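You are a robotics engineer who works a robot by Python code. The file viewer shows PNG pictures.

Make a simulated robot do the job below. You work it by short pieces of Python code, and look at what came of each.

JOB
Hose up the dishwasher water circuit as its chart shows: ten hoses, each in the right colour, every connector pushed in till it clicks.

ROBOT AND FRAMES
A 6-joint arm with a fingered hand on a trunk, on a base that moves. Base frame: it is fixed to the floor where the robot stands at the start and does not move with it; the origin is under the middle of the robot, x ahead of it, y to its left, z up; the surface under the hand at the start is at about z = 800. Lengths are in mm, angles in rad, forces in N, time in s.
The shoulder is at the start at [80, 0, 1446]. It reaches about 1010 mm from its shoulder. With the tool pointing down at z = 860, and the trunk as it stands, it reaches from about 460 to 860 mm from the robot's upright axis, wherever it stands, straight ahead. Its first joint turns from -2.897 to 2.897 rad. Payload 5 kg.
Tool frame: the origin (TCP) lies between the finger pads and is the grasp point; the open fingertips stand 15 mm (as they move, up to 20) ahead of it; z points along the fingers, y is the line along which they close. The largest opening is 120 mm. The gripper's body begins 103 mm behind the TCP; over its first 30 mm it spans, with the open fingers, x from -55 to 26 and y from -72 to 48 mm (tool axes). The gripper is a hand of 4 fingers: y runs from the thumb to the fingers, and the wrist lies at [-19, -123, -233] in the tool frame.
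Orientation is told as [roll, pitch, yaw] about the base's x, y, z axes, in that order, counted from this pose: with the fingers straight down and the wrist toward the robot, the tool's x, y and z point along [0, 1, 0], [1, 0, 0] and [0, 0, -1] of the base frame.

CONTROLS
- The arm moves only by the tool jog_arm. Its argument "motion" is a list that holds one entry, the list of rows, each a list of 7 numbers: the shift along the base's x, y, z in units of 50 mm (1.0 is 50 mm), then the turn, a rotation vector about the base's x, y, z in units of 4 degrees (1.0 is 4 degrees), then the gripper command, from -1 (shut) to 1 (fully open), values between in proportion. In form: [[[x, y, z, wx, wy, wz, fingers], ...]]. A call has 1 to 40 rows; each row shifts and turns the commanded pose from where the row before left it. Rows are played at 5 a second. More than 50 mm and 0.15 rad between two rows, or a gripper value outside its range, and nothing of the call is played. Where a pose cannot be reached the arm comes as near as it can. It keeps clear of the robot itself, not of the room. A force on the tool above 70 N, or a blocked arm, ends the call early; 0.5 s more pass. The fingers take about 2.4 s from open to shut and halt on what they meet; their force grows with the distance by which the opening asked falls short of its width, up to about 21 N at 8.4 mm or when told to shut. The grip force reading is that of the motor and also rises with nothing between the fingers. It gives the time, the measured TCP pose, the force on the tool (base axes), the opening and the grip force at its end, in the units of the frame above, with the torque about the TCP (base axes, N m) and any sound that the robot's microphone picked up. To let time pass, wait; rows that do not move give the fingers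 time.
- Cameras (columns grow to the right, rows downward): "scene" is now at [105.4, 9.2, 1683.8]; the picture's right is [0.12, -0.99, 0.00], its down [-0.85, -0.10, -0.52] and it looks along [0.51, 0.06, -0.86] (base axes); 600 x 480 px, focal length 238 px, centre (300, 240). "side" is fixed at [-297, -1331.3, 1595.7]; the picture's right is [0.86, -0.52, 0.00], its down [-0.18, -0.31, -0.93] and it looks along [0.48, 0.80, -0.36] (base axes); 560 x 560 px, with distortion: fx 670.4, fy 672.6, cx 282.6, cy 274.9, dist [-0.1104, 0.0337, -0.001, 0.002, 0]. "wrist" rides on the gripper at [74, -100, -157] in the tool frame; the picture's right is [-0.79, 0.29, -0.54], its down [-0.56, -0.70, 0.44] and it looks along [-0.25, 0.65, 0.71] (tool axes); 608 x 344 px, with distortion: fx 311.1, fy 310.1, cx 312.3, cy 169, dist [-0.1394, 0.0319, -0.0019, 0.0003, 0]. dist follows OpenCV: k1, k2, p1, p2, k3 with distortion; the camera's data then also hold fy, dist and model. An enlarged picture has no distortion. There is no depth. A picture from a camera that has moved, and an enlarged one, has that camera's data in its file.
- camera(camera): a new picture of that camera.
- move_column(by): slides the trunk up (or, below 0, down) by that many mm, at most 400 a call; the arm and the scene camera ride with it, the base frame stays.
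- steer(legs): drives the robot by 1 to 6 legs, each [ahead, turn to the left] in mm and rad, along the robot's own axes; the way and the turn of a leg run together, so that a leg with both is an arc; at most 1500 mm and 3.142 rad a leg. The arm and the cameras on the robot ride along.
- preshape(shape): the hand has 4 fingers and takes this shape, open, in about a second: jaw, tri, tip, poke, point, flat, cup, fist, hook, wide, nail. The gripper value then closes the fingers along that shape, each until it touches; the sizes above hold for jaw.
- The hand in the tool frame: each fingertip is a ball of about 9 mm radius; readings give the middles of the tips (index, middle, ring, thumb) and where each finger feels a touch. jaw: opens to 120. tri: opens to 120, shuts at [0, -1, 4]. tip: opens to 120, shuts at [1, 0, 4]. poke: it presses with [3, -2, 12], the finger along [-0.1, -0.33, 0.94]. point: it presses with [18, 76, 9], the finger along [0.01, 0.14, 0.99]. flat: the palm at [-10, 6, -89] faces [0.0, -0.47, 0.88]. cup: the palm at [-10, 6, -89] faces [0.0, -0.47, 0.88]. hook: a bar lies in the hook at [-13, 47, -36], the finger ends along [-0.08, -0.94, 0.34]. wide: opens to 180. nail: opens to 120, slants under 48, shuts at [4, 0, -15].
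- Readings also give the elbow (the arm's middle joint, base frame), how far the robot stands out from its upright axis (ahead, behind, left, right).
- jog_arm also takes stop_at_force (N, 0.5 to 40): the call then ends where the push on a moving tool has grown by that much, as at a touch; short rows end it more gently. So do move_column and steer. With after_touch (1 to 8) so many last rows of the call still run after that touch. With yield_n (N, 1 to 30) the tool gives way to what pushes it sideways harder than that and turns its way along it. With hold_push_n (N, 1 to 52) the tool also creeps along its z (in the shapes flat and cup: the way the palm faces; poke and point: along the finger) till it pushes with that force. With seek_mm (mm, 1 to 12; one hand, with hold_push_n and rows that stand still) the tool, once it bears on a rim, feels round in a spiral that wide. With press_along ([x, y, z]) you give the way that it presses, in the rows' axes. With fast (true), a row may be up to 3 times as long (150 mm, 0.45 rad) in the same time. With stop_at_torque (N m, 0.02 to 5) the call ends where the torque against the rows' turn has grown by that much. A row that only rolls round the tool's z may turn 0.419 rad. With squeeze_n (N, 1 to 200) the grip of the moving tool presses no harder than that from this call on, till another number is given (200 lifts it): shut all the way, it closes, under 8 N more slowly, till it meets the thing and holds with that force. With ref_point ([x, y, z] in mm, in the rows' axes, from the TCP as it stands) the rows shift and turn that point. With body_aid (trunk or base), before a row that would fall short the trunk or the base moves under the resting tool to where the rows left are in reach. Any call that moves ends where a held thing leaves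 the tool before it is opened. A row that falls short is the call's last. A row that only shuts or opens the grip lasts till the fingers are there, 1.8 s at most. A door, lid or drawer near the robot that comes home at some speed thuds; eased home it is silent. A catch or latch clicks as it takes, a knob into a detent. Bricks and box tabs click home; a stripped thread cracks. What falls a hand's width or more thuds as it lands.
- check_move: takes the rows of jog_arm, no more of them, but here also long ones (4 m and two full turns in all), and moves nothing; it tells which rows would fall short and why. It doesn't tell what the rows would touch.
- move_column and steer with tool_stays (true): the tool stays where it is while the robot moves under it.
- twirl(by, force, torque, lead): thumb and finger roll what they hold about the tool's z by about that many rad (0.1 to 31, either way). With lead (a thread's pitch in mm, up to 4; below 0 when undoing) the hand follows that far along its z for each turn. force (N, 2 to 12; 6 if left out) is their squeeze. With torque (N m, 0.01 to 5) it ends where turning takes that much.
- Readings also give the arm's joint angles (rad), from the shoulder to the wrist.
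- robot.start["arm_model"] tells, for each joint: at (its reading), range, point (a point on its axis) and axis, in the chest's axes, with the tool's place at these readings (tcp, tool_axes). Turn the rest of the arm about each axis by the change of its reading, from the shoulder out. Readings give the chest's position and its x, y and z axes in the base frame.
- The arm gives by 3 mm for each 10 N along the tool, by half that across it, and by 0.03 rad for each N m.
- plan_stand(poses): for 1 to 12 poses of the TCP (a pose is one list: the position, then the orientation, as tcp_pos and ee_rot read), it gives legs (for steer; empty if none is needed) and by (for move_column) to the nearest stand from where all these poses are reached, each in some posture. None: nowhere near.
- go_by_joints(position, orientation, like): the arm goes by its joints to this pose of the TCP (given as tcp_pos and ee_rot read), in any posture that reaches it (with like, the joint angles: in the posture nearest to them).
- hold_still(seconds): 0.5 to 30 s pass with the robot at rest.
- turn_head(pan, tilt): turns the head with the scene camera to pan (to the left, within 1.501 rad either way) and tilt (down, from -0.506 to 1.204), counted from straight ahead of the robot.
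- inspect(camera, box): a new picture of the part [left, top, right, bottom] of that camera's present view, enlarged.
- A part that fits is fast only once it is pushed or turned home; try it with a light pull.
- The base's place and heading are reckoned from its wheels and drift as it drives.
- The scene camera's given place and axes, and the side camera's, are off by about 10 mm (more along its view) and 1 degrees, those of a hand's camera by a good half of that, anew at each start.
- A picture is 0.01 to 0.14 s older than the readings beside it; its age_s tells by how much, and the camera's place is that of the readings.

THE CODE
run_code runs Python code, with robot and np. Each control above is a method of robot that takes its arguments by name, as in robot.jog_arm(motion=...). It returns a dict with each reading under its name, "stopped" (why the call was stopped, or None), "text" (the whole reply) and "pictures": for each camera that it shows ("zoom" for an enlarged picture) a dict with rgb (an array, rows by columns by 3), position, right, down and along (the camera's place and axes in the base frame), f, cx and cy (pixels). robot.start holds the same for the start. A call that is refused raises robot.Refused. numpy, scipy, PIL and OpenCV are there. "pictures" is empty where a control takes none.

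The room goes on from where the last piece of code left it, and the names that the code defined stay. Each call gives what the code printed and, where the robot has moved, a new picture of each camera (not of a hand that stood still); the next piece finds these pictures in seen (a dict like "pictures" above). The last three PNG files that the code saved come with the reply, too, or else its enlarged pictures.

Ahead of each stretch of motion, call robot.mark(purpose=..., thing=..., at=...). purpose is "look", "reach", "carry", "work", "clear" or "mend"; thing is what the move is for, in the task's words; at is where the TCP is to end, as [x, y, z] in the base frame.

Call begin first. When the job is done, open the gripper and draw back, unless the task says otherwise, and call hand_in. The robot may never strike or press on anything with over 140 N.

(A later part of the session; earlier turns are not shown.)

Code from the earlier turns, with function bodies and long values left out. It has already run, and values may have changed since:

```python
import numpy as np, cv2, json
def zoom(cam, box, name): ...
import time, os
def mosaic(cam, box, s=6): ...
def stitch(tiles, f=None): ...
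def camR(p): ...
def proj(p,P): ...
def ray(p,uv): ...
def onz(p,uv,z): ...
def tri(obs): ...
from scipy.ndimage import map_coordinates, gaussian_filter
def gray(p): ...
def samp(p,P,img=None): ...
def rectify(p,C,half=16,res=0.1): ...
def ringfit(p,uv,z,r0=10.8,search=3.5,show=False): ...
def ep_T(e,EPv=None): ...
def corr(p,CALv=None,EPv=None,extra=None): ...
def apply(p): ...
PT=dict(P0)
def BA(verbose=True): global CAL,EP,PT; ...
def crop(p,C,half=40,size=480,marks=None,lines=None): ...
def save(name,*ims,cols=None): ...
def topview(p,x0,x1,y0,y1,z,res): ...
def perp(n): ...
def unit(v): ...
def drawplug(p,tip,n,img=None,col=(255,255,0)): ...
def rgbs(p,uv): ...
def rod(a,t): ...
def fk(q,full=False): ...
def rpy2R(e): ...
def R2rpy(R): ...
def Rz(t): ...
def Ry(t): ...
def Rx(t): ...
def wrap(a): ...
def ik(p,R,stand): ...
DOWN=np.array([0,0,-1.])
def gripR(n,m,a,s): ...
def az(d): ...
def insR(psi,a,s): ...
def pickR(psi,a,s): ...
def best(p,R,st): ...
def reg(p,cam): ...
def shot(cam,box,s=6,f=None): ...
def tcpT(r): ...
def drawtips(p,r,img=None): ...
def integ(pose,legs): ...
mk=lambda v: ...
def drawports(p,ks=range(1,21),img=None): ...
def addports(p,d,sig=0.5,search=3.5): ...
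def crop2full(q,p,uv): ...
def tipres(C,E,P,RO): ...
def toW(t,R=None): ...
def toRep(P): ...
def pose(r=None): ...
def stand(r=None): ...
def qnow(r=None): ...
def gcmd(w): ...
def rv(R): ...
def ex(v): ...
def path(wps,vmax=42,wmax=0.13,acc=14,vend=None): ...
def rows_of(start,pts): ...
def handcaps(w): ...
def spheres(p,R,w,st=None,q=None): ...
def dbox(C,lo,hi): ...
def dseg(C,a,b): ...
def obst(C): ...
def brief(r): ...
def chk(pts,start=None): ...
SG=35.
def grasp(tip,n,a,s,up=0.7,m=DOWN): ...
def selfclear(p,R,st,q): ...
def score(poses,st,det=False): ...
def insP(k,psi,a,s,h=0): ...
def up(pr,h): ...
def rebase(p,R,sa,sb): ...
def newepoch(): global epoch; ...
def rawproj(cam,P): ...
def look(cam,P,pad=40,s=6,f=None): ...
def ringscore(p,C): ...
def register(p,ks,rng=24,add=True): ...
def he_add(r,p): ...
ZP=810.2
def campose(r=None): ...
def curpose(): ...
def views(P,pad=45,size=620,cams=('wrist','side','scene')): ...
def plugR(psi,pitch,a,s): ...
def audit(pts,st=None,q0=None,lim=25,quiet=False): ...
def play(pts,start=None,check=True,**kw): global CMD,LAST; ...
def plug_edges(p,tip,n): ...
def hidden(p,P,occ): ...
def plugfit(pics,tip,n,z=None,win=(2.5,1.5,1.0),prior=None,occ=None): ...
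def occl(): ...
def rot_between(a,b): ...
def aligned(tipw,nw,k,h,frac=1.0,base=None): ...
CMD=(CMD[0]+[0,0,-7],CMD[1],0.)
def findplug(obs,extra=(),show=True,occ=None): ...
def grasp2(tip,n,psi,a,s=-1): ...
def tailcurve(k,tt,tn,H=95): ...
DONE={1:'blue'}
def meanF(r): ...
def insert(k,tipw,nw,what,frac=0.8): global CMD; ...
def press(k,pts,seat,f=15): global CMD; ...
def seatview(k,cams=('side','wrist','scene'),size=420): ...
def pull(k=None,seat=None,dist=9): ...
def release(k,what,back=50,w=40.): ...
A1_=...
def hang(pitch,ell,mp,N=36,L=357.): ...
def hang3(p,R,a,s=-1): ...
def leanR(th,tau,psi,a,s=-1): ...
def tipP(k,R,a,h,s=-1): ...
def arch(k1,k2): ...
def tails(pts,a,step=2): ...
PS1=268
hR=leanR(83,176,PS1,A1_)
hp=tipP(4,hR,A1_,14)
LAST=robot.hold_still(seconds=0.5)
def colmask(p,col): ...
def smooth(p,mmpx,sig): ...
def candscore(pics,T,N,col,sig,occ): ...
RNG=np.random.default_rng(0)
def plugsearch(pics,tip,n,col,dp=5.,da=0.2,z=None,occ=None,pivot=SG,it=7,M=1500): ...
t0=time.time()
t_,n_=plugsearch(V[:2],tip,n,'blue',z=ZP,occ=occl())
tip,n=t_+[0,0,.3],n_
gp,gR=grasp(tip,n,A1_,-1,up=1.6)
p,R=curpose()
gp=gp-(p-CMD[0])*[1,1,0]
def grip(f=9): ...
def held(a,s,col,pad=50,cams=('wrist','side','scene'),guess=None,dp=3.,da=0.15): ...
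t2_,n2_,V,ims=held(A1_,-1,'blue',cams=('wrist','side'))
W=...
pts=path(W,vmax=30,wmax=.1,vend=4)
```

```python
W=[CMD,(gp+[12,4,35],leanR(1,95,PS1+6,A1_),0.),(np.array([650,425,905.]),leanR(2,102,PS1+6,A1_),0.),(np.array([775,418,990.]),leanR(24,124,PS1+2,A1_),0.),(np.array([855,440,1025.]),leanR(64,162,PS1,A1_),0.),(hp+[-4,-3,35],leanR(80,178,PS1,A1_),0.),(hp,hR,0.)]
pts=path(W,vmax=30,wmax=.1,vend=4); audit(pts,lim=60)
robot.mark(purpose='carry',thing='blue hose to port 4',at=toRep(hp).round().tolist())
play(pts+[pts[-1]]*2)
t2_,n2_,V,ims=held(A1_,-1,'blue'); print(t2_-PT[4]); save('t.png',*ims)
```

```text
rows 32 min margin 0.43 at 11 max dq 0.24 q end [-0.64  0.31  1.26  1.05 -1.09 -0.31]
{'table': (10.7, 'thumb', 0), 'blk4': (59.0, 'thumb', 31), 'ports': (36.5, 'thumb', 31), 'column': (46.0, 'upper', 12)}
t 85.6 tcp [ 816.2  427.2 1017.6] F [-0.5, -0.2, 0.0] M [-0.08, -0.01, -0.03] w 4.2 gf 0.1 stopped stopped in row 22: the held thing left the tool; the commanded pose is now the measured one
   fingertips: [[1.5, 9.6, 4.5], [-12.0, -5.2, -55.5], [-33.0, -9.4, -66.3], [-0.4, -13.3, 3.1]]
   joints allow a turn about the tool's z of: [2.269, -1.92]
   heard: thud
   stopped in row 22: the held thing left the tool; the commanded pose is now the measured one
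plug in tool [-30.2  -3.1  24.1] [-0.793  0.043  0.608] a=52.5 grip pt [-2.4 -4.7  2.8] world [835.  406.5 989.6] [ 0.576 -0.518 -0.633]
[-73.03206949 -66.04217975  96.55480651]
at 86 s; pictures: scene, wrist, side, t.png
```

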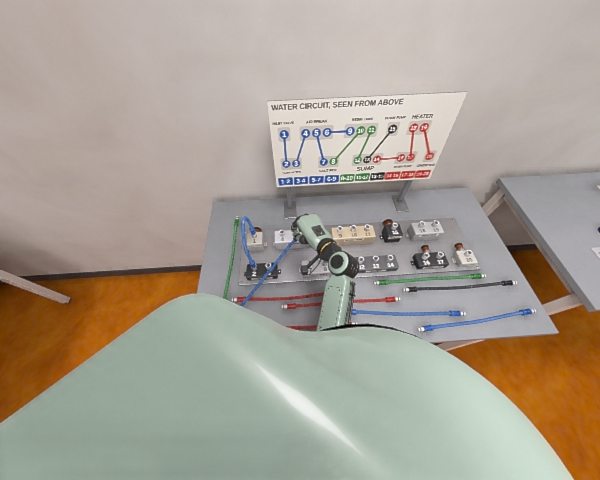

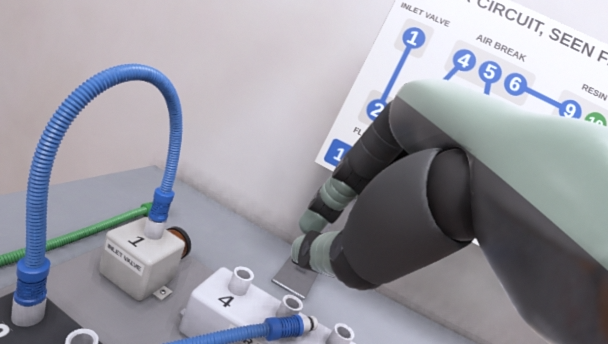

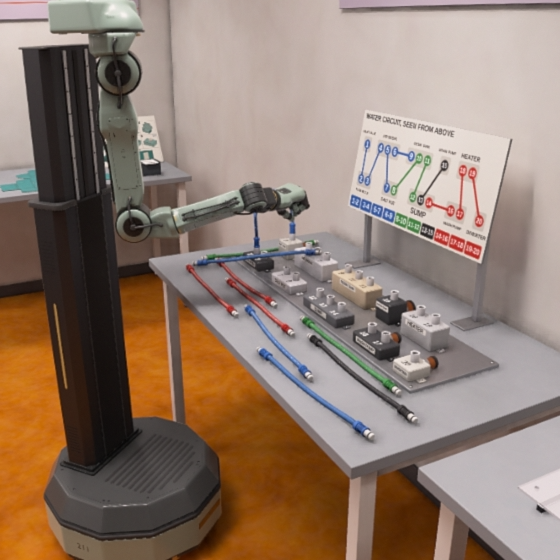

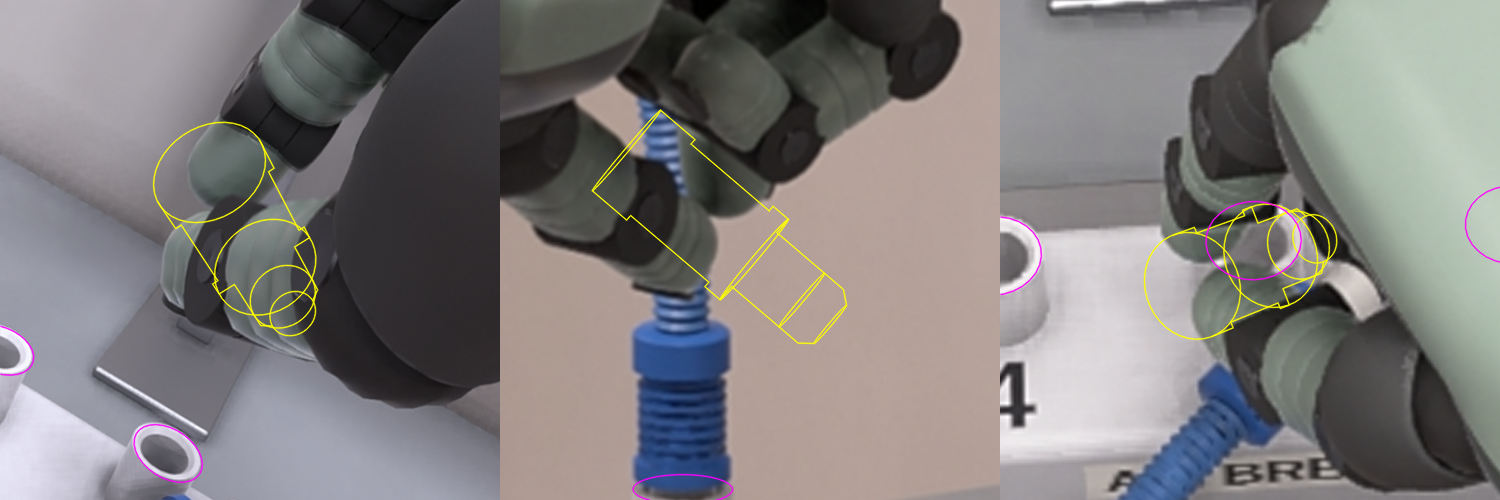

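```python
S=look('side',[[900,380,900],[560,720,810]],50,s=6); S2=look('scene',[[900,380,900],[560,740,810]],50); W_=shot('wrist',[130,230,380,344],s=3,f=900.)
save('t.png',S,S2,W_,cols=2)
```

```text
at 86 s; pictures: none, as the robot has not moved
```

View /workdir/runs/start0/t.png

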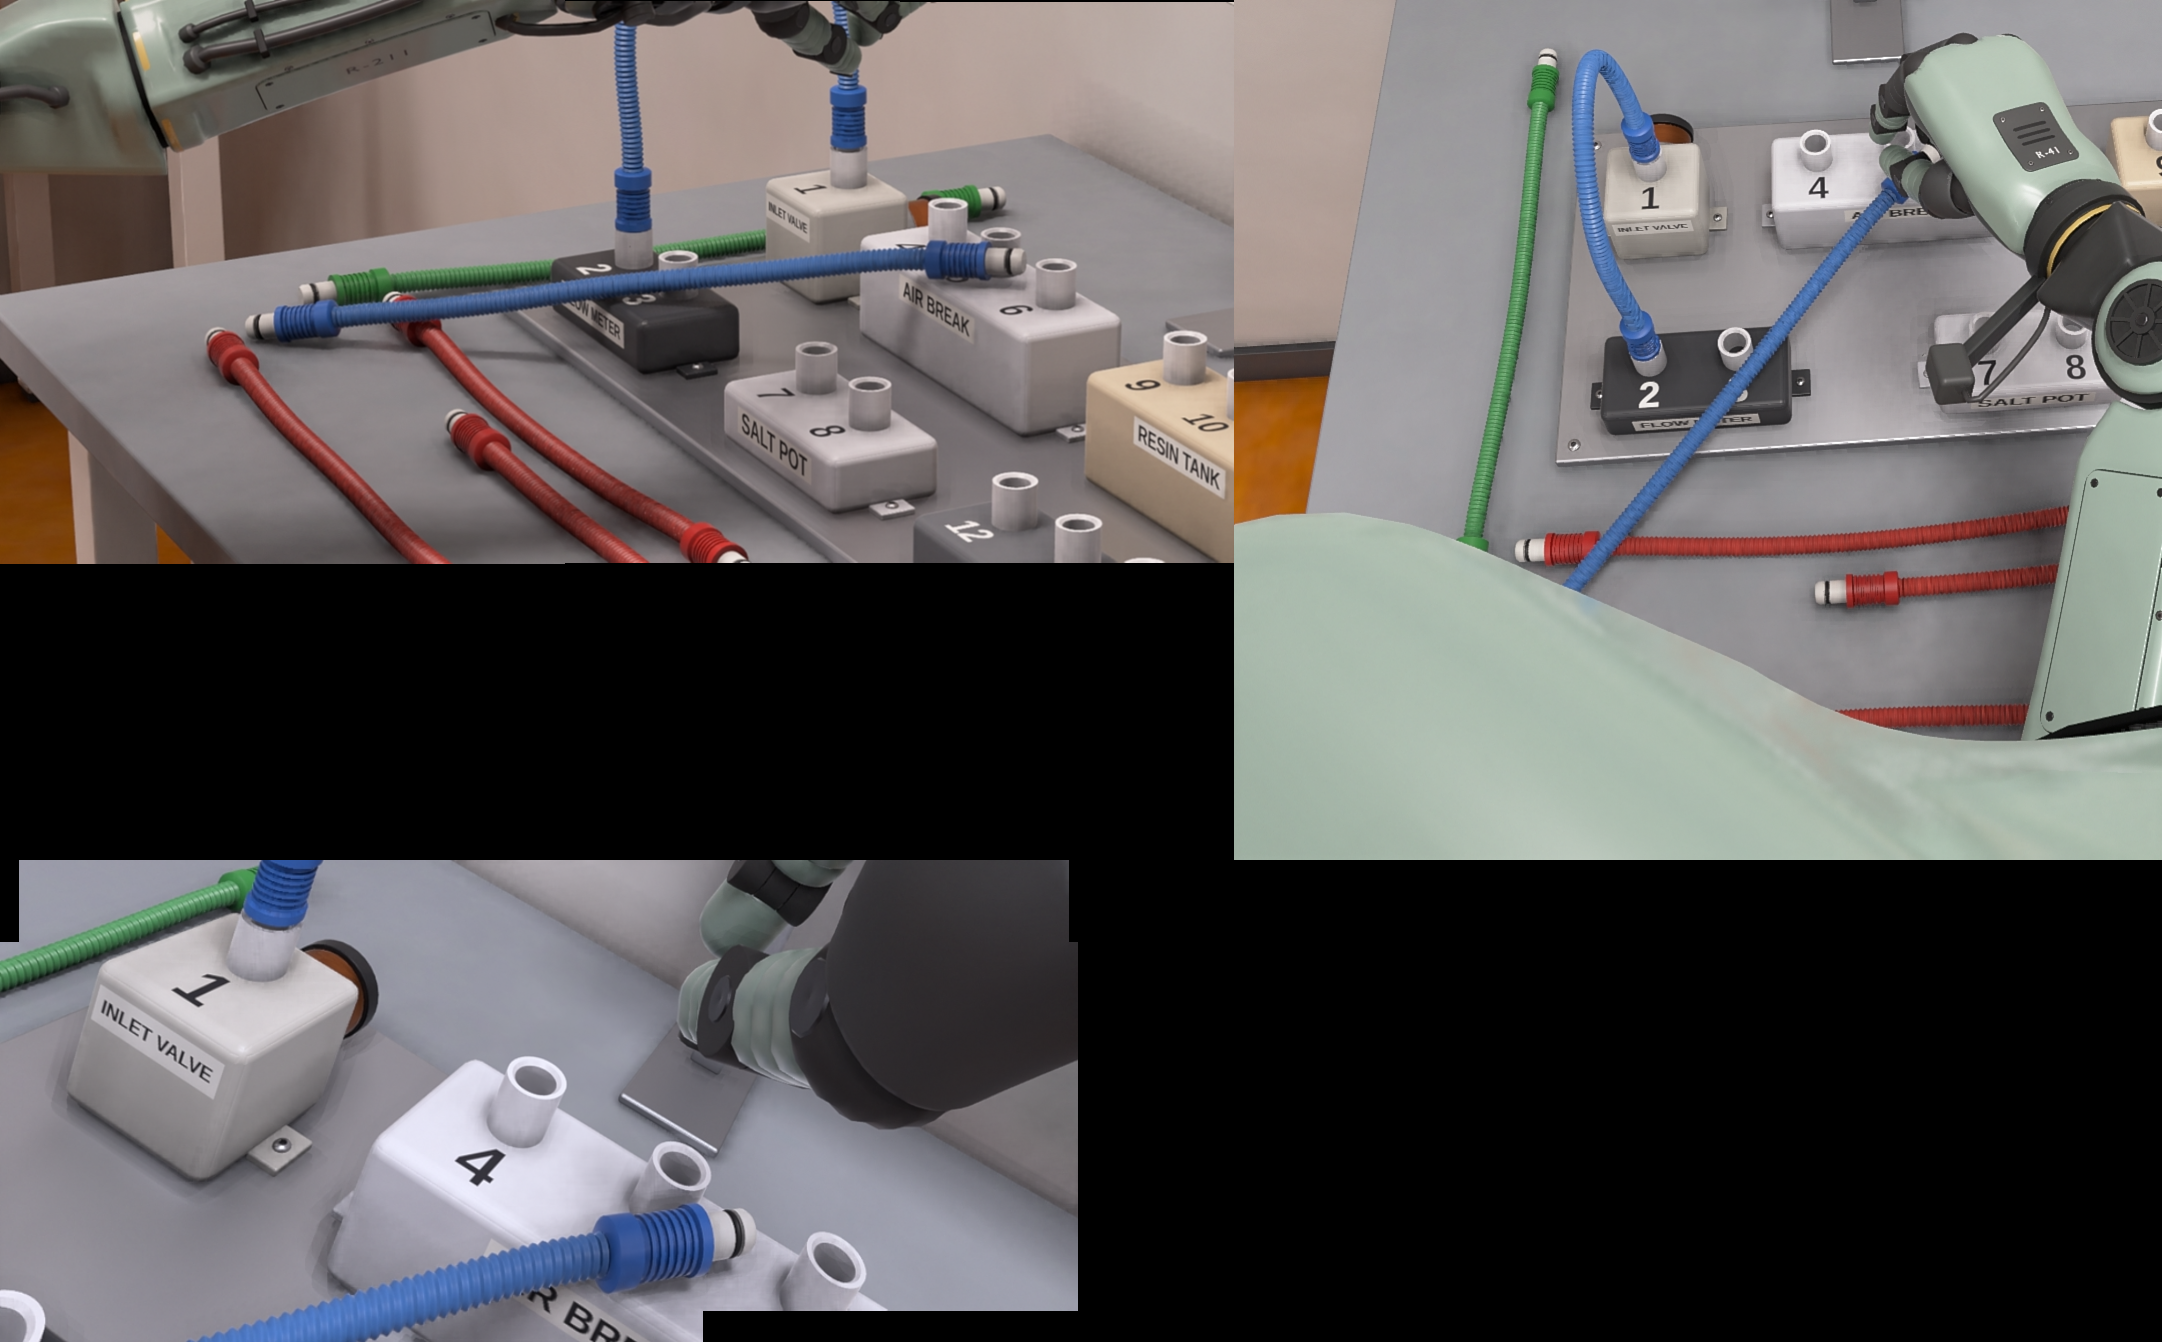

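```python
tip,n,ims=findplug([(S,(1020,262),(928,260)),(W_,(752,368),(603,393))]); save('t.png',*ims)
g=tip-n*SG; yy=np.cross(DOWN,n)*-1; print('grip',g.round(1),'rel port5',(g-PT[5]).round(1),'along',((PT[5]-g)@n).round(1),'across',((PT[5]-g)@unit(yy)).round(1))
print(onz(S,(250,326),808),onz(S,(335,316),812))
for a in (50,55,60):
  for sg in (35,40):
    SG=sg; gp,gR=grasp(tip,n,a,-1,up=1.5); print(a,sg,end=' '); audit([(gp,gR,30.)],lim=25)
SG=35.
```

```text
tip [899.7 384.3 885.5] n [ 0.664 -0.744  0.07 ] az 312 pitch -4
grip [876.5 410.4 883. ] rel port5 [-26.9  -2.3 -10. ] along 16.8 across 21.6
[582.89876962 712.13002548 808.        ] [627.64658455 691.7213797  812.        ]
50 35 rows 1 min margin 0.96 at 0 max dq 0.98 q end [-0.95  0.06  1.61 -0.03 -0.71 -0.98]
{'blk4': (4.0, 'thumb', 0), 'ports': (-3.7, 'index', 0)}
50 40 rows 1 min margin 0.95 at 0 max dq 0.99 q end [-0.96  0.05  1.62 -0.04 -0.71 -0.97]
{'blk4': (4.1, 'index', 0), 'ports': (1.3, 'index', 0)}
55 35 rows 1 min margin 0.95 at 0 max dq 0.89 q end [-0.92  0.08  1.61  0.06 -0.8  -1.01]
{'blk4': (4.0, 'thumb', 0), 'ports': (-3.7, 'index', 0)}
55 40 rows 1 min margin 0.94 at 0 max dq 0.90 q end [-0.93  0.08  1.62  0.05 -0.8  -1.  ]
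{'blk4': (4.1, 'index', 0), 'ports': (1.3, 'index', 0)}
60 35 rows 1 min margin 0.96 at 0 max dq 0.81 q end [-0.89  0.12  1.61  0.14 -0.88 -1.03]
{'blk4': (4.0, 'thumb', 0), 'ports': (-3.7, 'index', 0)}
60 40 rows 1 min margin 0.95 at 0 max dq 0.82 q end [-0.9   0.11  1.62  0.13 -0.88 -1.02]
{'blk4': (4.1, 'index', 0), 'ports': (1.3, 'index', 0)}
at 86 s; pictures: t.png
```

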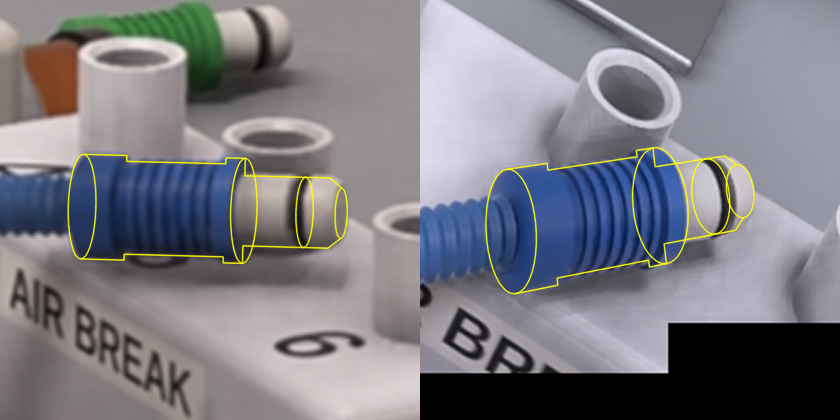

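```python
A1_=55; SG=39.5
gp,gR=grasp(tip,n,A1_,-1,up=1.2); gp=gp-gR[:,1]*0.5
pts=path([CMD,(gp+[-8,6,60],ex(rv(gR@CMD[1].T)*.9)@CMD[1],32.),(gp+[-3,3,22],gR,32.),(gp,gR,32.)],vmax=30,vend=3); audit(pts,lim=30)
robot.mark(purpose='mend',thing='dropped blue hose for 3-4',at=toRep(gp).round().tolist())
play(pts)
V=views(tip-n*30); t_,n_=plugfit(V,tip,n,occ=occl()); p,R=curpose(); print(t_-tip, 'grip point in tool',(R.T@(t_-n_*SG-p)).round(1))
save('t.png',*[drawtips(q,LAST,drawplug(q,t_,n_)) for q in [crop(v,tip-n*30,45,500) for v in V]])
```

```text
rows 15 min margin 0.61 at 3 max dq 0.11 q end [-0.93  0.08  1.62  0.06 -0.8  -1.  ]
{'blk4': (3.8, 'index', 14), 'ports': (0.9, 'index', 14)}
t 89.3 tcp [871.9 415.8 888. ] F [-2.5, 4.0, 2.3] M [0.03, -0.01, 0.15] w 30.7 gf 0.0 stopped None
   fingertips: [[0.9, 24.2, 5.2], [-12.0, -5.2, -55.5], [-32.9, -8.3, -65.6], [0.3, -26.0, 3.6]]
   touch: [[-5.8, 24.5, 14.1], -, -, -]
   joints allow a turn about the tool's z of: [0.349, -2.618]
   err [0.5 0.4 0.6] [ 0.003 -0.001  0.003]
[ 0.23476281 -0.04681688  0.30783559] grip point in tool [0.6 1.2 5.1]
at 89 s; pictures: scene, wrist, side, t.png
```

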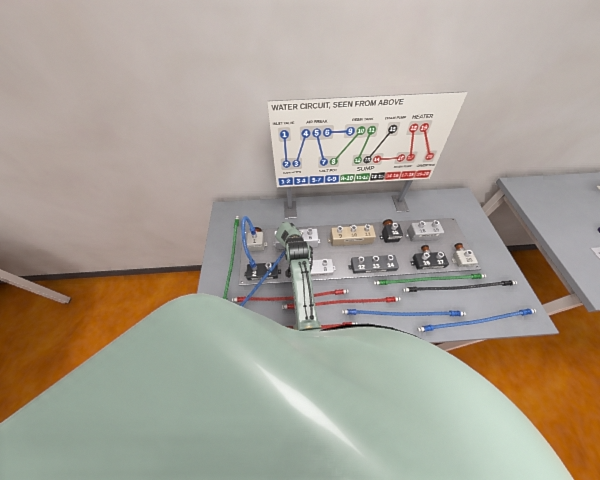

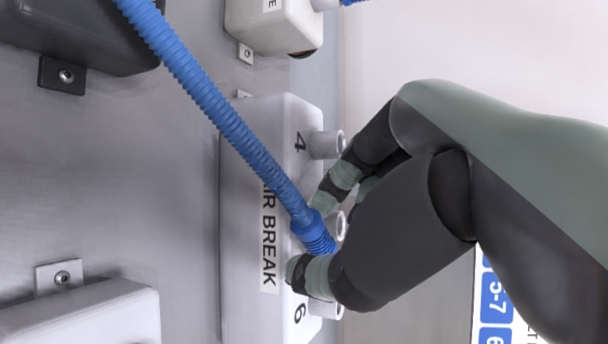

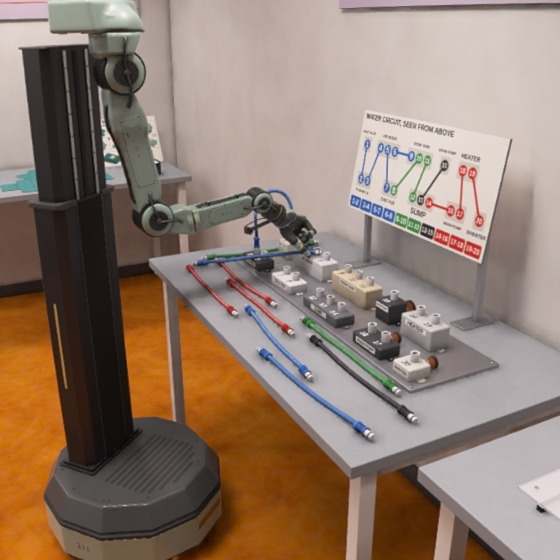

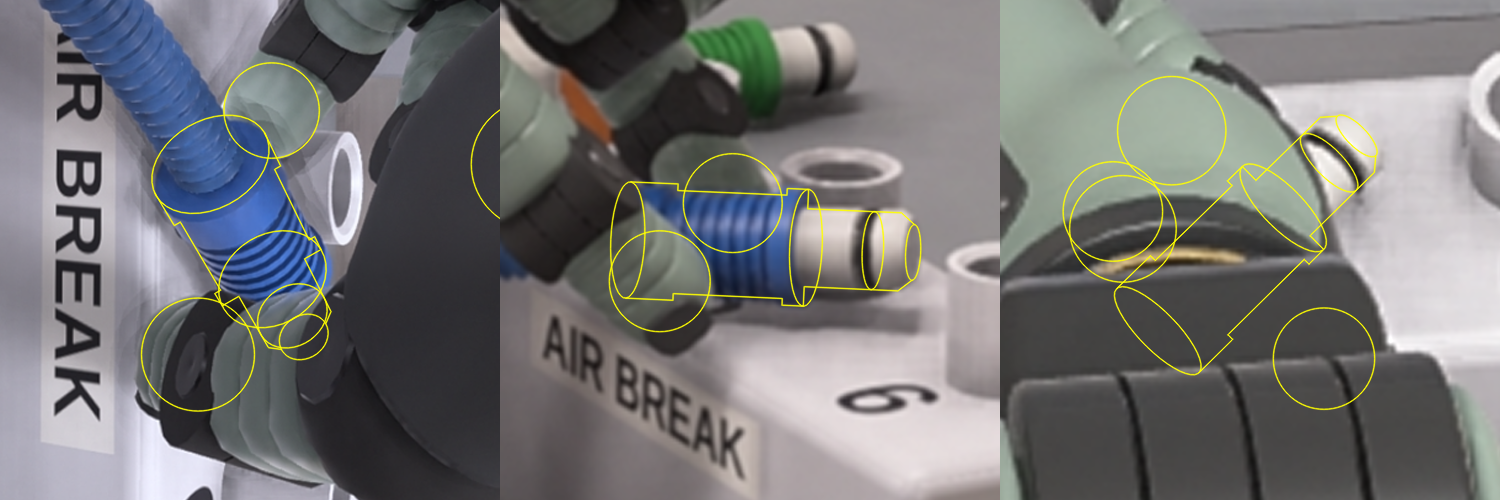

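```python
play([(CMD[0]-n*1.0,gR,32.)],check=False); grip(10)
c=CMD[0]
pts=path([CMD,(c+[-4,4,28],ex(gR[:,1]*-0.0)@gR,0.)],vmax=14); play(pts+[pts[-1]])
t2_,n2_,V,ims=held(A1_,-1,'blue',cams=('wrist','side')); save('t.png',*ims)
```

```text
t 89.7 tcp [871.6 415.7 887.7] F [-2.9, 2.8, 0.7] M [0.03, 0.0, 0.08] w 32.7 gf 0.0 stopped None
   fingertips: [[0.4, 24.8, 4.9], [-12.0, -5.2, -55.5], [-32.9, -8.3, -65.6], [0.3, -26.0, 3.6]]
   touch: [[-6.0, 25.8, 14.7], -, -, -]
   joints allow a turn about the tool's z of: [0.349, -2.618]
   err [ 0.9 -0.4  0.3] [ 0.003 -0.001  0.003]
t 91.6 tcp [870.5 414.2 887.7] F [-0.9, 1.2, 1.6] M [0.06, -0.07, 0.06] w 13.9 gf 10.3 stopped None
   mean force: [-1.09, 3.53, 2.27]
   fingertips: [[1.9, 17.6, 5.7], [-12.5, -3.9, -62.7], [-33.7, -7.4, -72.1], [-0.1, -17.1, 2.2]]
   touch: [[3.1, 11.9, 6.5], -, -, [0.8, -8.4, 3.1]]
   joints allow a turn about the tool's z of: [0.349, -2.618]
   err [ 0.2 -1.8  0.4] [ 0.004 -0.001 -0.002]
shear [ 2.  34.7  3.5]
t 92.8 tcp [867.  418.8 913.3] F [-0.1, -0.2, 0.3] M [-0.02, -0.01, -0.03] w 13.4 gf 4.8 stopped None
   fingertips: [[1.9, 17.6, 5.7], [-11.5, -4.4, -67.0], [-33.5, -4.6, -76.0], [-0.1, -16.6, 4.6]]
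   touch: [[2.4, 11.4, 3.4], -, -, [2.3, -9.6, 2.9]]
   joints allow a turn about the tool's z of: [3.142, -2.618]
   err [ 0.6 -1.4 -1.7] [ 0.004 -0.    -0.002]
plug in tool [-33.1   1.3  24.8] [-0.846  0.037  0.533] a=57.8 grip pt [ 0.3 -0.1  3.8] world [895.8 388.6 914.7] [ 0.687 -0.718  0.117]
at 93 s; pictures: scene, wrist, side, t.png
```

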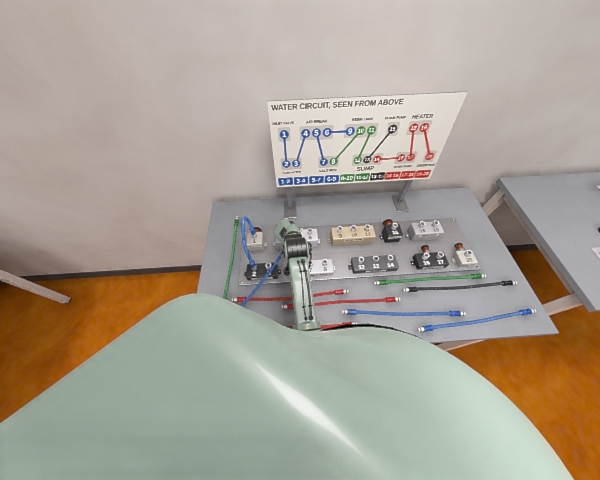

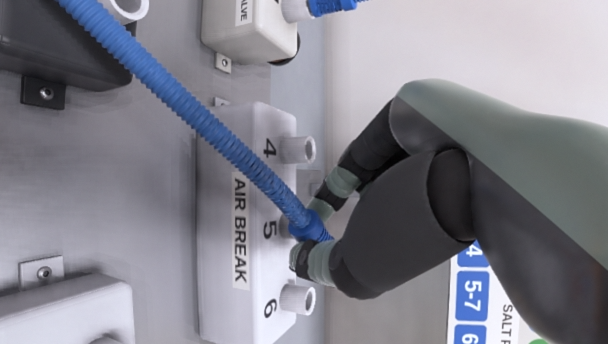

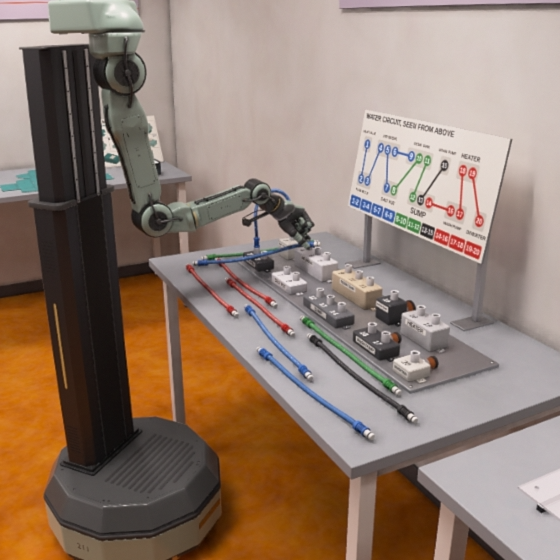

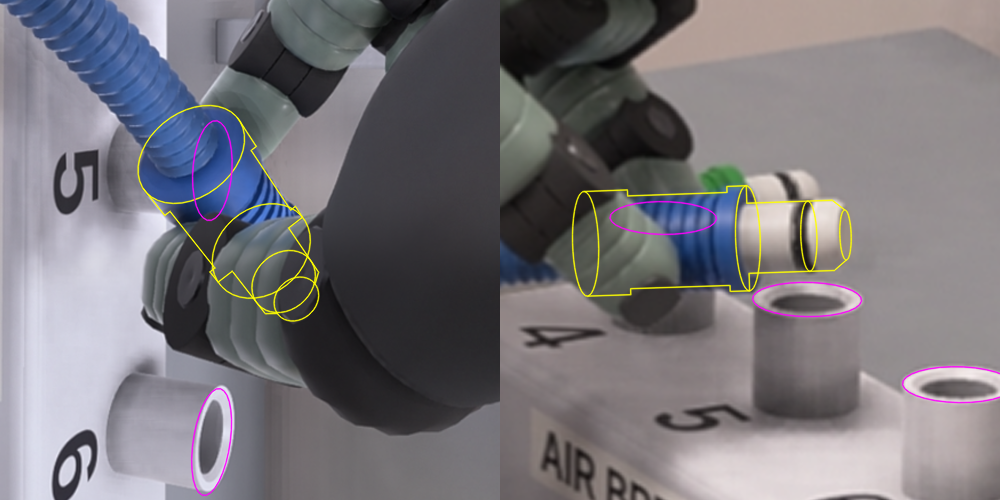

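```python
PS1=282
hR=leanR(84,158,PS1,A1_); hp=tipP(4,hR,A1_,14)
w1=(np.array([872,432,950.]),leanR(40,138,300,A1_),0.)
robot.mark(purpose='carry',thing='blue hose to port 4',at=toRep(hp).round().tolist())
pts=path([CMD,w1],vmax=20,wmax=.09); audit(pts,lim=30)
play([CMD]+pts,squeeze_n=200)
ft=np.array(LAST['fingertips']); print(ft[0]-ft[3])
t2_,n2_,V,ims=held(A1_,-1,'blue'); save('t.png',*ims)
```

```text
rows 11 min margin 0.67 at 10 max dq 0.08 q end [-0.66  0.3   1.51  0.76 -1.34 -0.9 ]
{'ports': (18.5, 'index', 0)}
t 95.5 tcp [872.4 429.8 947.8] F [-0.2, -0.8, 0.1] M [0.0, -0.03, 0.04] w 12.4 gf 9.2 stopped None
   fingertips: [[1.9, 17.6, 5.7], [-10.7, -3.3, -68.5], [-32.7, -6.0, -76.9], [0.8, -16.6, 3.2]]
   touch: [[3.1, 10.9, 5.1], -, -, [1.6, -9.0, 2.7]]
   joints allow a turn about the tool's z of: [2.793, -2.094]
   err [ 0.5 -3.1 -2.2] [ 0.002 -0.003 -0.003]
[ 1.1 34.2  2.5]
plug in tool [-33.9   0.8  22. ] [-0.885  0.018  0.466] a=62.2 grip pt [1.  0.1 3.6] world [896.5 407.8 923.1] [ 0.61  -0.579 -0.541]
at 96 s; pictures: scene, wrist, side, t.png
```

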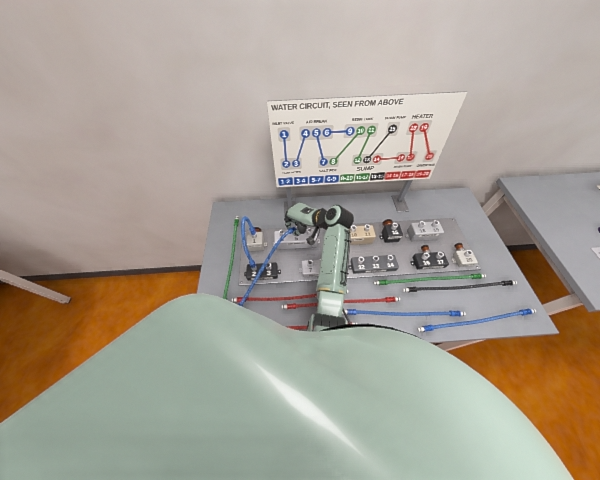

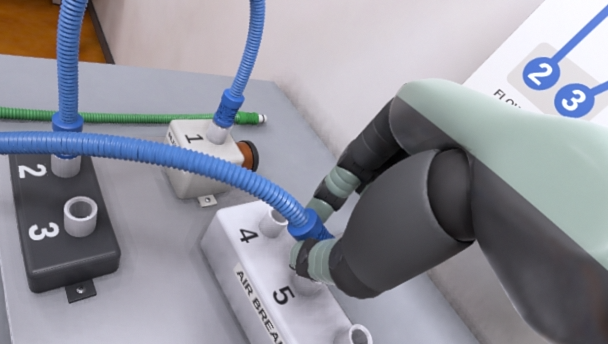

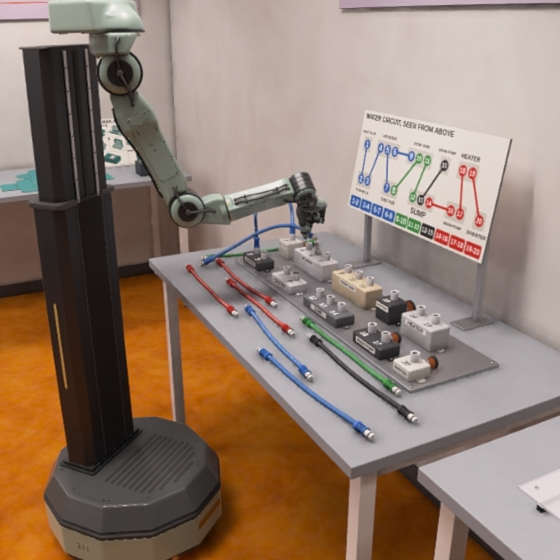

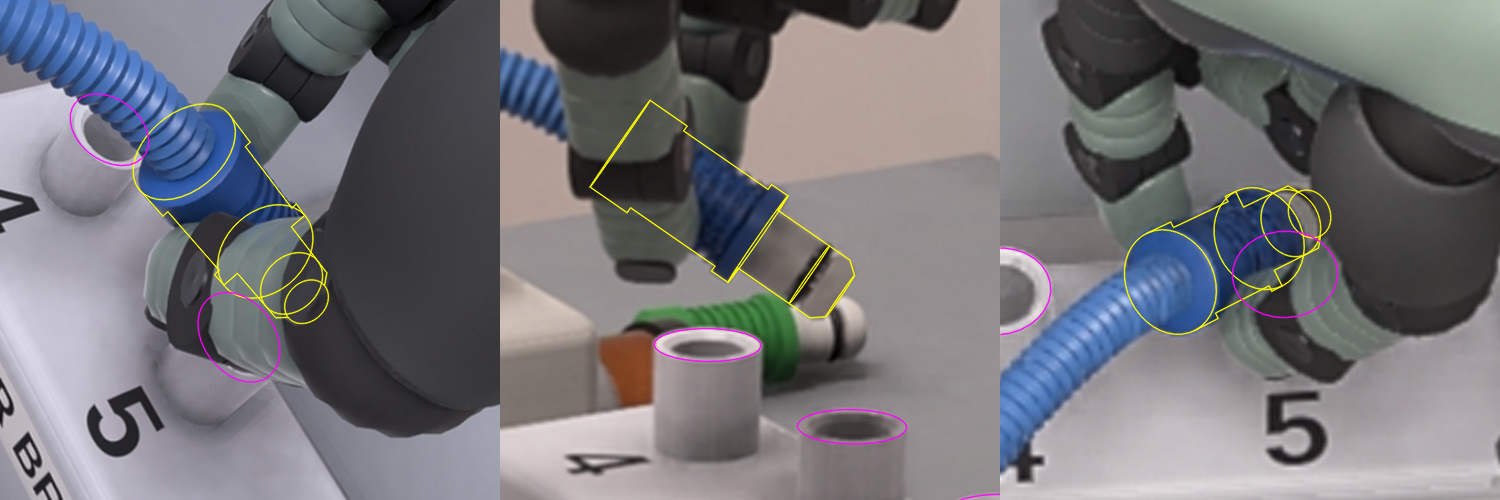

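```python
A1_=63; PS1=272
hR=leanR(84,163,PS1,A1_); hp=tipP(4,hR,A1_,14)
pts=path([CMD,(hp+[-8,-10,22],leanR(72,152,282,A1_),0.),(hp,hR,0.)],vmax=20,wmax=.09,vend=4); audit(pts,lim=30)
play(pts+[pts[-1]])
t2_,n2_,V,ims=held(A1_,-1,'blue'); print(t2_-PT[4]); save('t.png',*ims)
```

```text
rows 15 min margin 0.62 at 3 max dq 0.06 q end [-0.59  0.42  1.    1.27 -1.19 -0.44]
{}
t 98.8 tcp [903.7 468.3 946.8] F [0.8, -0.6, 0.1] M [0.0, -0.06, 0.01] w 12.3 gf 9.3 stopped None
   fingertips: [[1.9, 17.6, 5.7], [-10.1, -2.8, -69.7], [-32.9, -5.2, -78.5], [0.0, -15.2, 2.4]]
   touch: [[2.1, 11.1, 5.2], -, -, [2.7, -9.1, 2.7]]
   joints allow a turn about the tool's z of: [2.094, -0.349]
   err [-1.1 -2.3 -1.5] [ 0.005  0.004 -0.004]
plug in tool [-34.2   0.7  21.6] [-0.891  0.026  0.452] a=63.1 grip pt [ 1.  -0.4  3.8] world [907.3 470.6 906.6] [ 0.122 -0.026 -0.992]
[-0.71873696 -1.88947814 13.50417477]
at 99 s; pictures: scene, wrist, side, t.png
```

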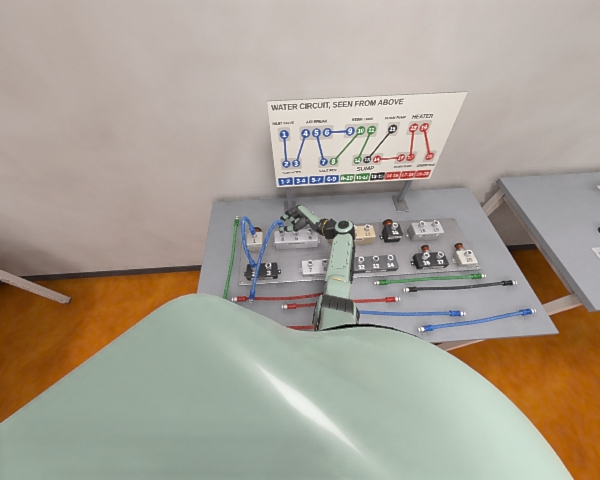

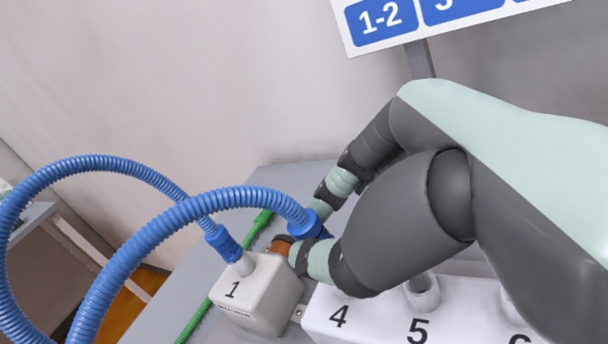

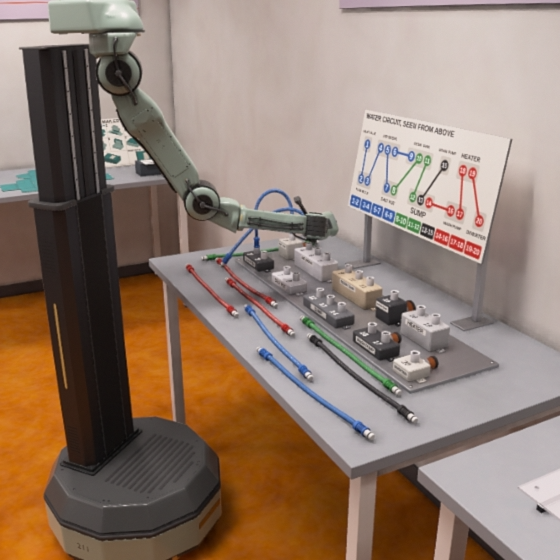

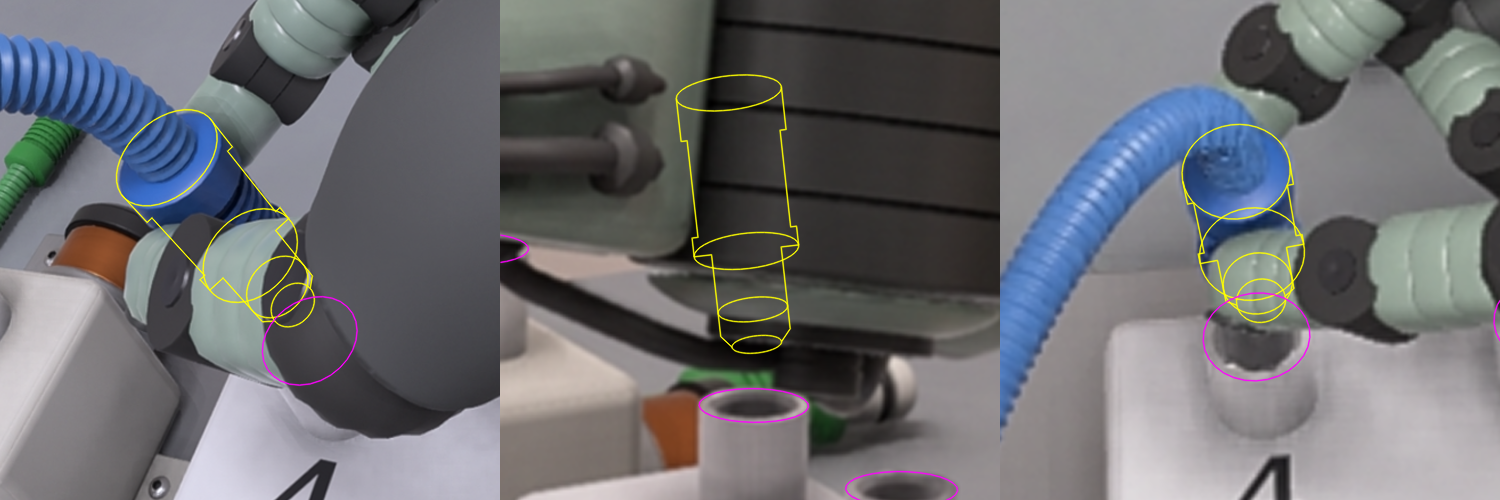

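```python
ok=insert(4,t2_,n2_,'blue hose',frac=0.75); print(ok)
save('t.png',*seatview(4))
```

```text
rows 9 min margin 0.38 at 8 max dq 0.11 q end [-0.6   0.51  0.74  1.29 -1.17 -0.51]
{'ports': (-1.1, 'curl', 8)}
t 100.9 tcp [908.9 469.7 927.9] F [-0.5, 0.7, 3.0] M [0.02, -0.02, 0.0] w 11.5 gf 18.0 stopped None
   fingertips: [[2.2, 16.6, 5.4], [-10.1, -2.8, -69.7], [-32.9, -5.2, -78.5], [2.1, -15.1, 3.1]]
   touch: [[1.8, 11.0, 5.4], -, -, [2.2, -8.1, 2.9]]
   joints allow a turn about the tool's z of: [1.92, -0.175]
   err [ 0.5 -2.2  0.4] [ 0.001  0.002 -0.004]
t 104.0 tcp [908.9 468.3 912.2] F [-2.2, -0.6, 1.2] M [-0.03, 0.09, -0.01] w 12.4 gf 21.0 stopped stopped in row 13: the force on the tool changed by as much as was asked; the commanded pose now lies on the row's line, as far along as the tool got
   fingertips: [[5.3, 15.1, 5.3], [-10.1, -2.8, -69.7], [-32.9, -5.2, -78.5], [3.9, -16.4, 2.9]]
   touch: [[6.4, 9.8, 5.1], -, -, [3.9, -10.6, 3.8]]
   joints allow a turn about the tool's z of: [1.745, -0.175]
   heard: snap
   stopped in row 13: the force on the tool changed by as much as was asked; the commanded pose now lies on the row's line, as far along as the tool got
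t 105.5 tcp [910.5 468.9 913.7] F [-3.3, -0.5, -5.6] M [-0.01, 0.11, -0.02] w 12.2 gf 21.4 stopped stopped in row 5: the force on the tool changed by as much as was asked; the commanded pose now lies on the row's line, as far along as the tool got
   fingertips: [[3.2, 14.4, 4.7], [-10.1, -2.8, -69.7], [-32.9, -5.2, -78.5], [1.9, -16.7, 2.8]]
   touch: [[3.5, 10.7, 4.8], -, -, [2.0, -10.2, 2.9]]
   joints allow a turn about the tool's z of: [1.745, -0.175]
   stopped in row 5: the force on the tool changed by as much as was asked; the commanded pose now lies on the row's line, as far along as the tool got
pull holds rise 1.2
True
at 106 s; pictures: scene, wrist, side, t.png
```

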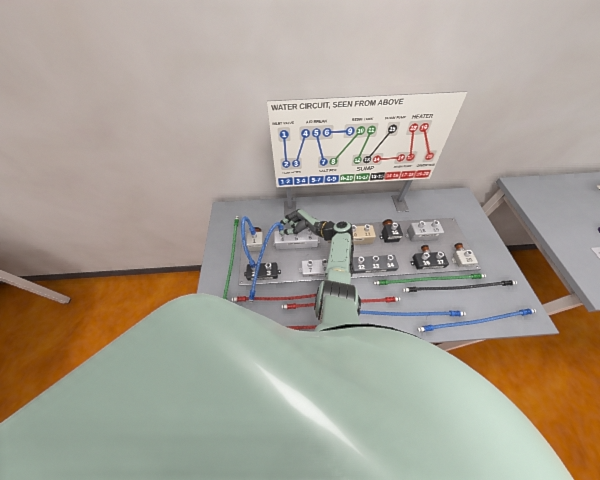

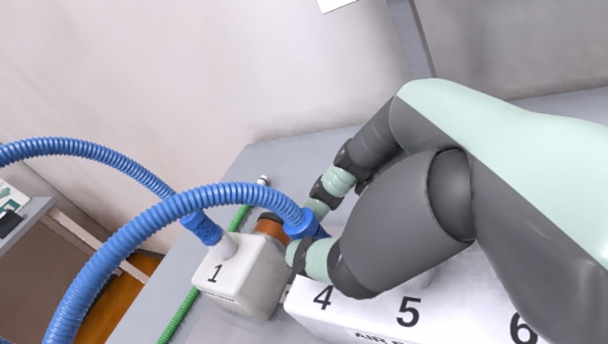

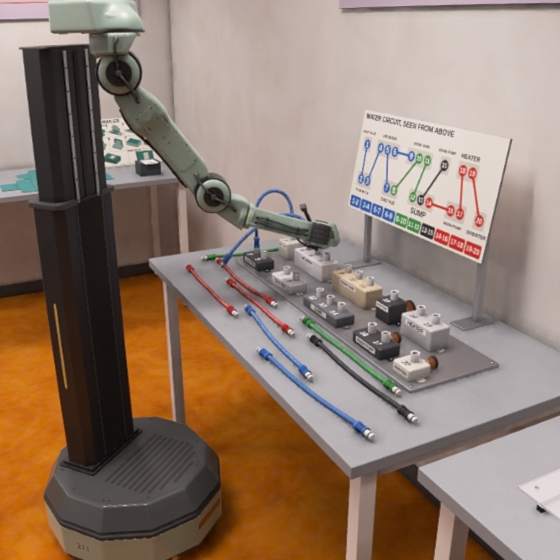

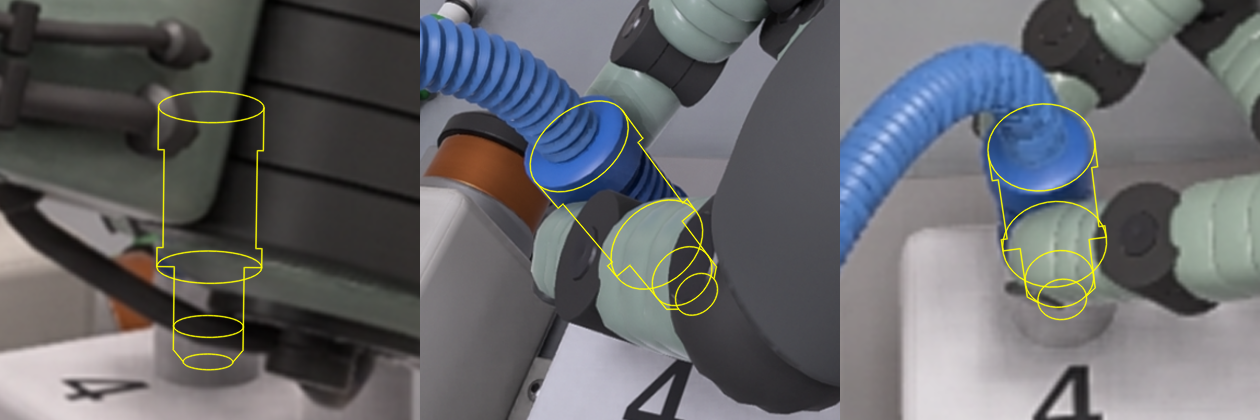

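```python
DONE[4]='blue'; w1=release(4,'blue hose')
def findtail(k,col,taus=(130,235),rr=(190,340),zs=(802,812,822),cams=('side','scene')):
    G=np.array([PT[k]*[1,1,0]+az(t)*r+[0,0,z] for t in (taus[0],np.mean(taus),taus[1]) for r in rr for z in (800,870)])
    V=[look(c,G,20) for c in cams]; T=[];N=[]
    for t in np.arange(taus[0],taus[1],1.0):
        for r in np.arange(rr[0],rr[1],5):
            for z in zs:
                for pt in (52,66):
                    T.append(PT[k]*[1,1,0]+az(t)*r+[0,0,z]); N.append(az(t)*np.cos(np.radians(pt))+DOWN*np.sin(np.radians(pt)))
    T=np.array(T); N=np.array(N); s=candscore(V,T,N,col,2.2,None); out=[]; s_=s.copy()
    for j in range(3):
        i=s_.argmax(); s_[np.linalg.norm(T-T[i],axis=1)<25]=-99
        t,n=plugsearch(V,T[i],N[i],col,4,0.18,pivot=27,it=6,M=900); out.append((candscore(V,t[None],n[None],col,0.9,None)[0],t,n))
    out.sort(key=lambda o:-o[0]); sc,t,n=out[0]; d=t-PT[k]
    print('scores',[round(o[0]) for o in out],'tip',t.round(1),'az %.0f pitch %.0f'%(np.degrees(np.arctan2(n[1],n[0]))%360,np.degrees(np.arcsin(-n[2]))),'tau %.0f r %.0f'%(np.degrees(np.arctan2(d[1],d[0]))%360,np.hypot(*d[:2])))
    return t,n,V,[drawplug(crop(p,t-n*27,75,500),t,n) for p in V]
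t0=time.time(); tt,tn,V,ims=findtail(4,'blue'); print(time.time()-t0); save('t.png',*ims)
SG=38.
for psi in (210,230,250):
    for a in (40,48):
        g=grasp2(tt,tn,psi,a); print(psi,a,end=' '); audit([(*g,40.)],lim=30)
```

```text
t 108.1 tcp [908.8 467.6 913.9] F [0.3, -1.1, 3.2] M [-0.15, -0.02, -0.02] w 39.6 gf 0.0 stopped None
   mean force: [-0.45, -0.61, -0.71]
   fingertips: [[0.6, 29.4, 4.4], [-10.7, -4.6, -55.8], [-32.4, -7.9, -66.4], [0.0, -29.8, 2.9]]
   touch: [-, -, [-43.0, 4.1, -41.2], -]
   joints allow a turn about the tool's z of: [1.92, -0.175]
   err [-1.8 -1.   0.4] [-0.005  0.006 -0.   ]
scores [70, 70, 39] tip [649.4 627.4 809.5] az 147 pitch 54 tau 149 r 301
12.119425773620605
210 40 rows 1 min margin 0.58 at 0 max dq 2.25 q end [-1.36 -0.15  1.88 -0.12 -1.43  1.76]
{'table': (16.4, 'index', 0)}
210 48 rows 1 min margin 0.66 at 0 max dq 2.38 q end [-1.39 -0.22  1.91 -0.16 -1.28  1.89]
{'table': (16.4, 'index', 0)}
230 40 rows 1 min margin 0.70 at 0 max dq 1.76 q end [-1.15 -0.21  1.86  0.2  -1.21  1.27]
{'table': (14.7, 'index', 0), 'board': (28.1, 'index', 0), 'blk2': (22.1, 'index', 0)}
230 48 rows 1 min margin 0.71 at 0 max dq 1.80 q end [-1.14 -0.27  1.86  0.25 -1.04  1.31]
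{'table': (14.7, 'index', 0), 'board': (28.9, 'index', 0), 'blk2': (26.9, 'index', 0)}
250 40 rows 1 min margin 0.82 at 0 max dq 1.19 q end [-0.95 -0.17  1.72  0.59 -1.19  0.7 ]
{'table': (11.0, 'curl', 0), 'board': (21.1, 'index', 0), 'blk2': (7.3, 'index', 0)}
250 48 rows 1 min margin 0.88 at 0 max dq 1.15 q end [-0.91 -0.21  1.69  0.72 -1.09  0.66]
{'table': (3.8, 'curl', 0), 'board': (20.3, 'index', 0), 'blk2': (11.0, 'index', 0)}
at 108 s; pictures: scene, wrist, side, t.png
```

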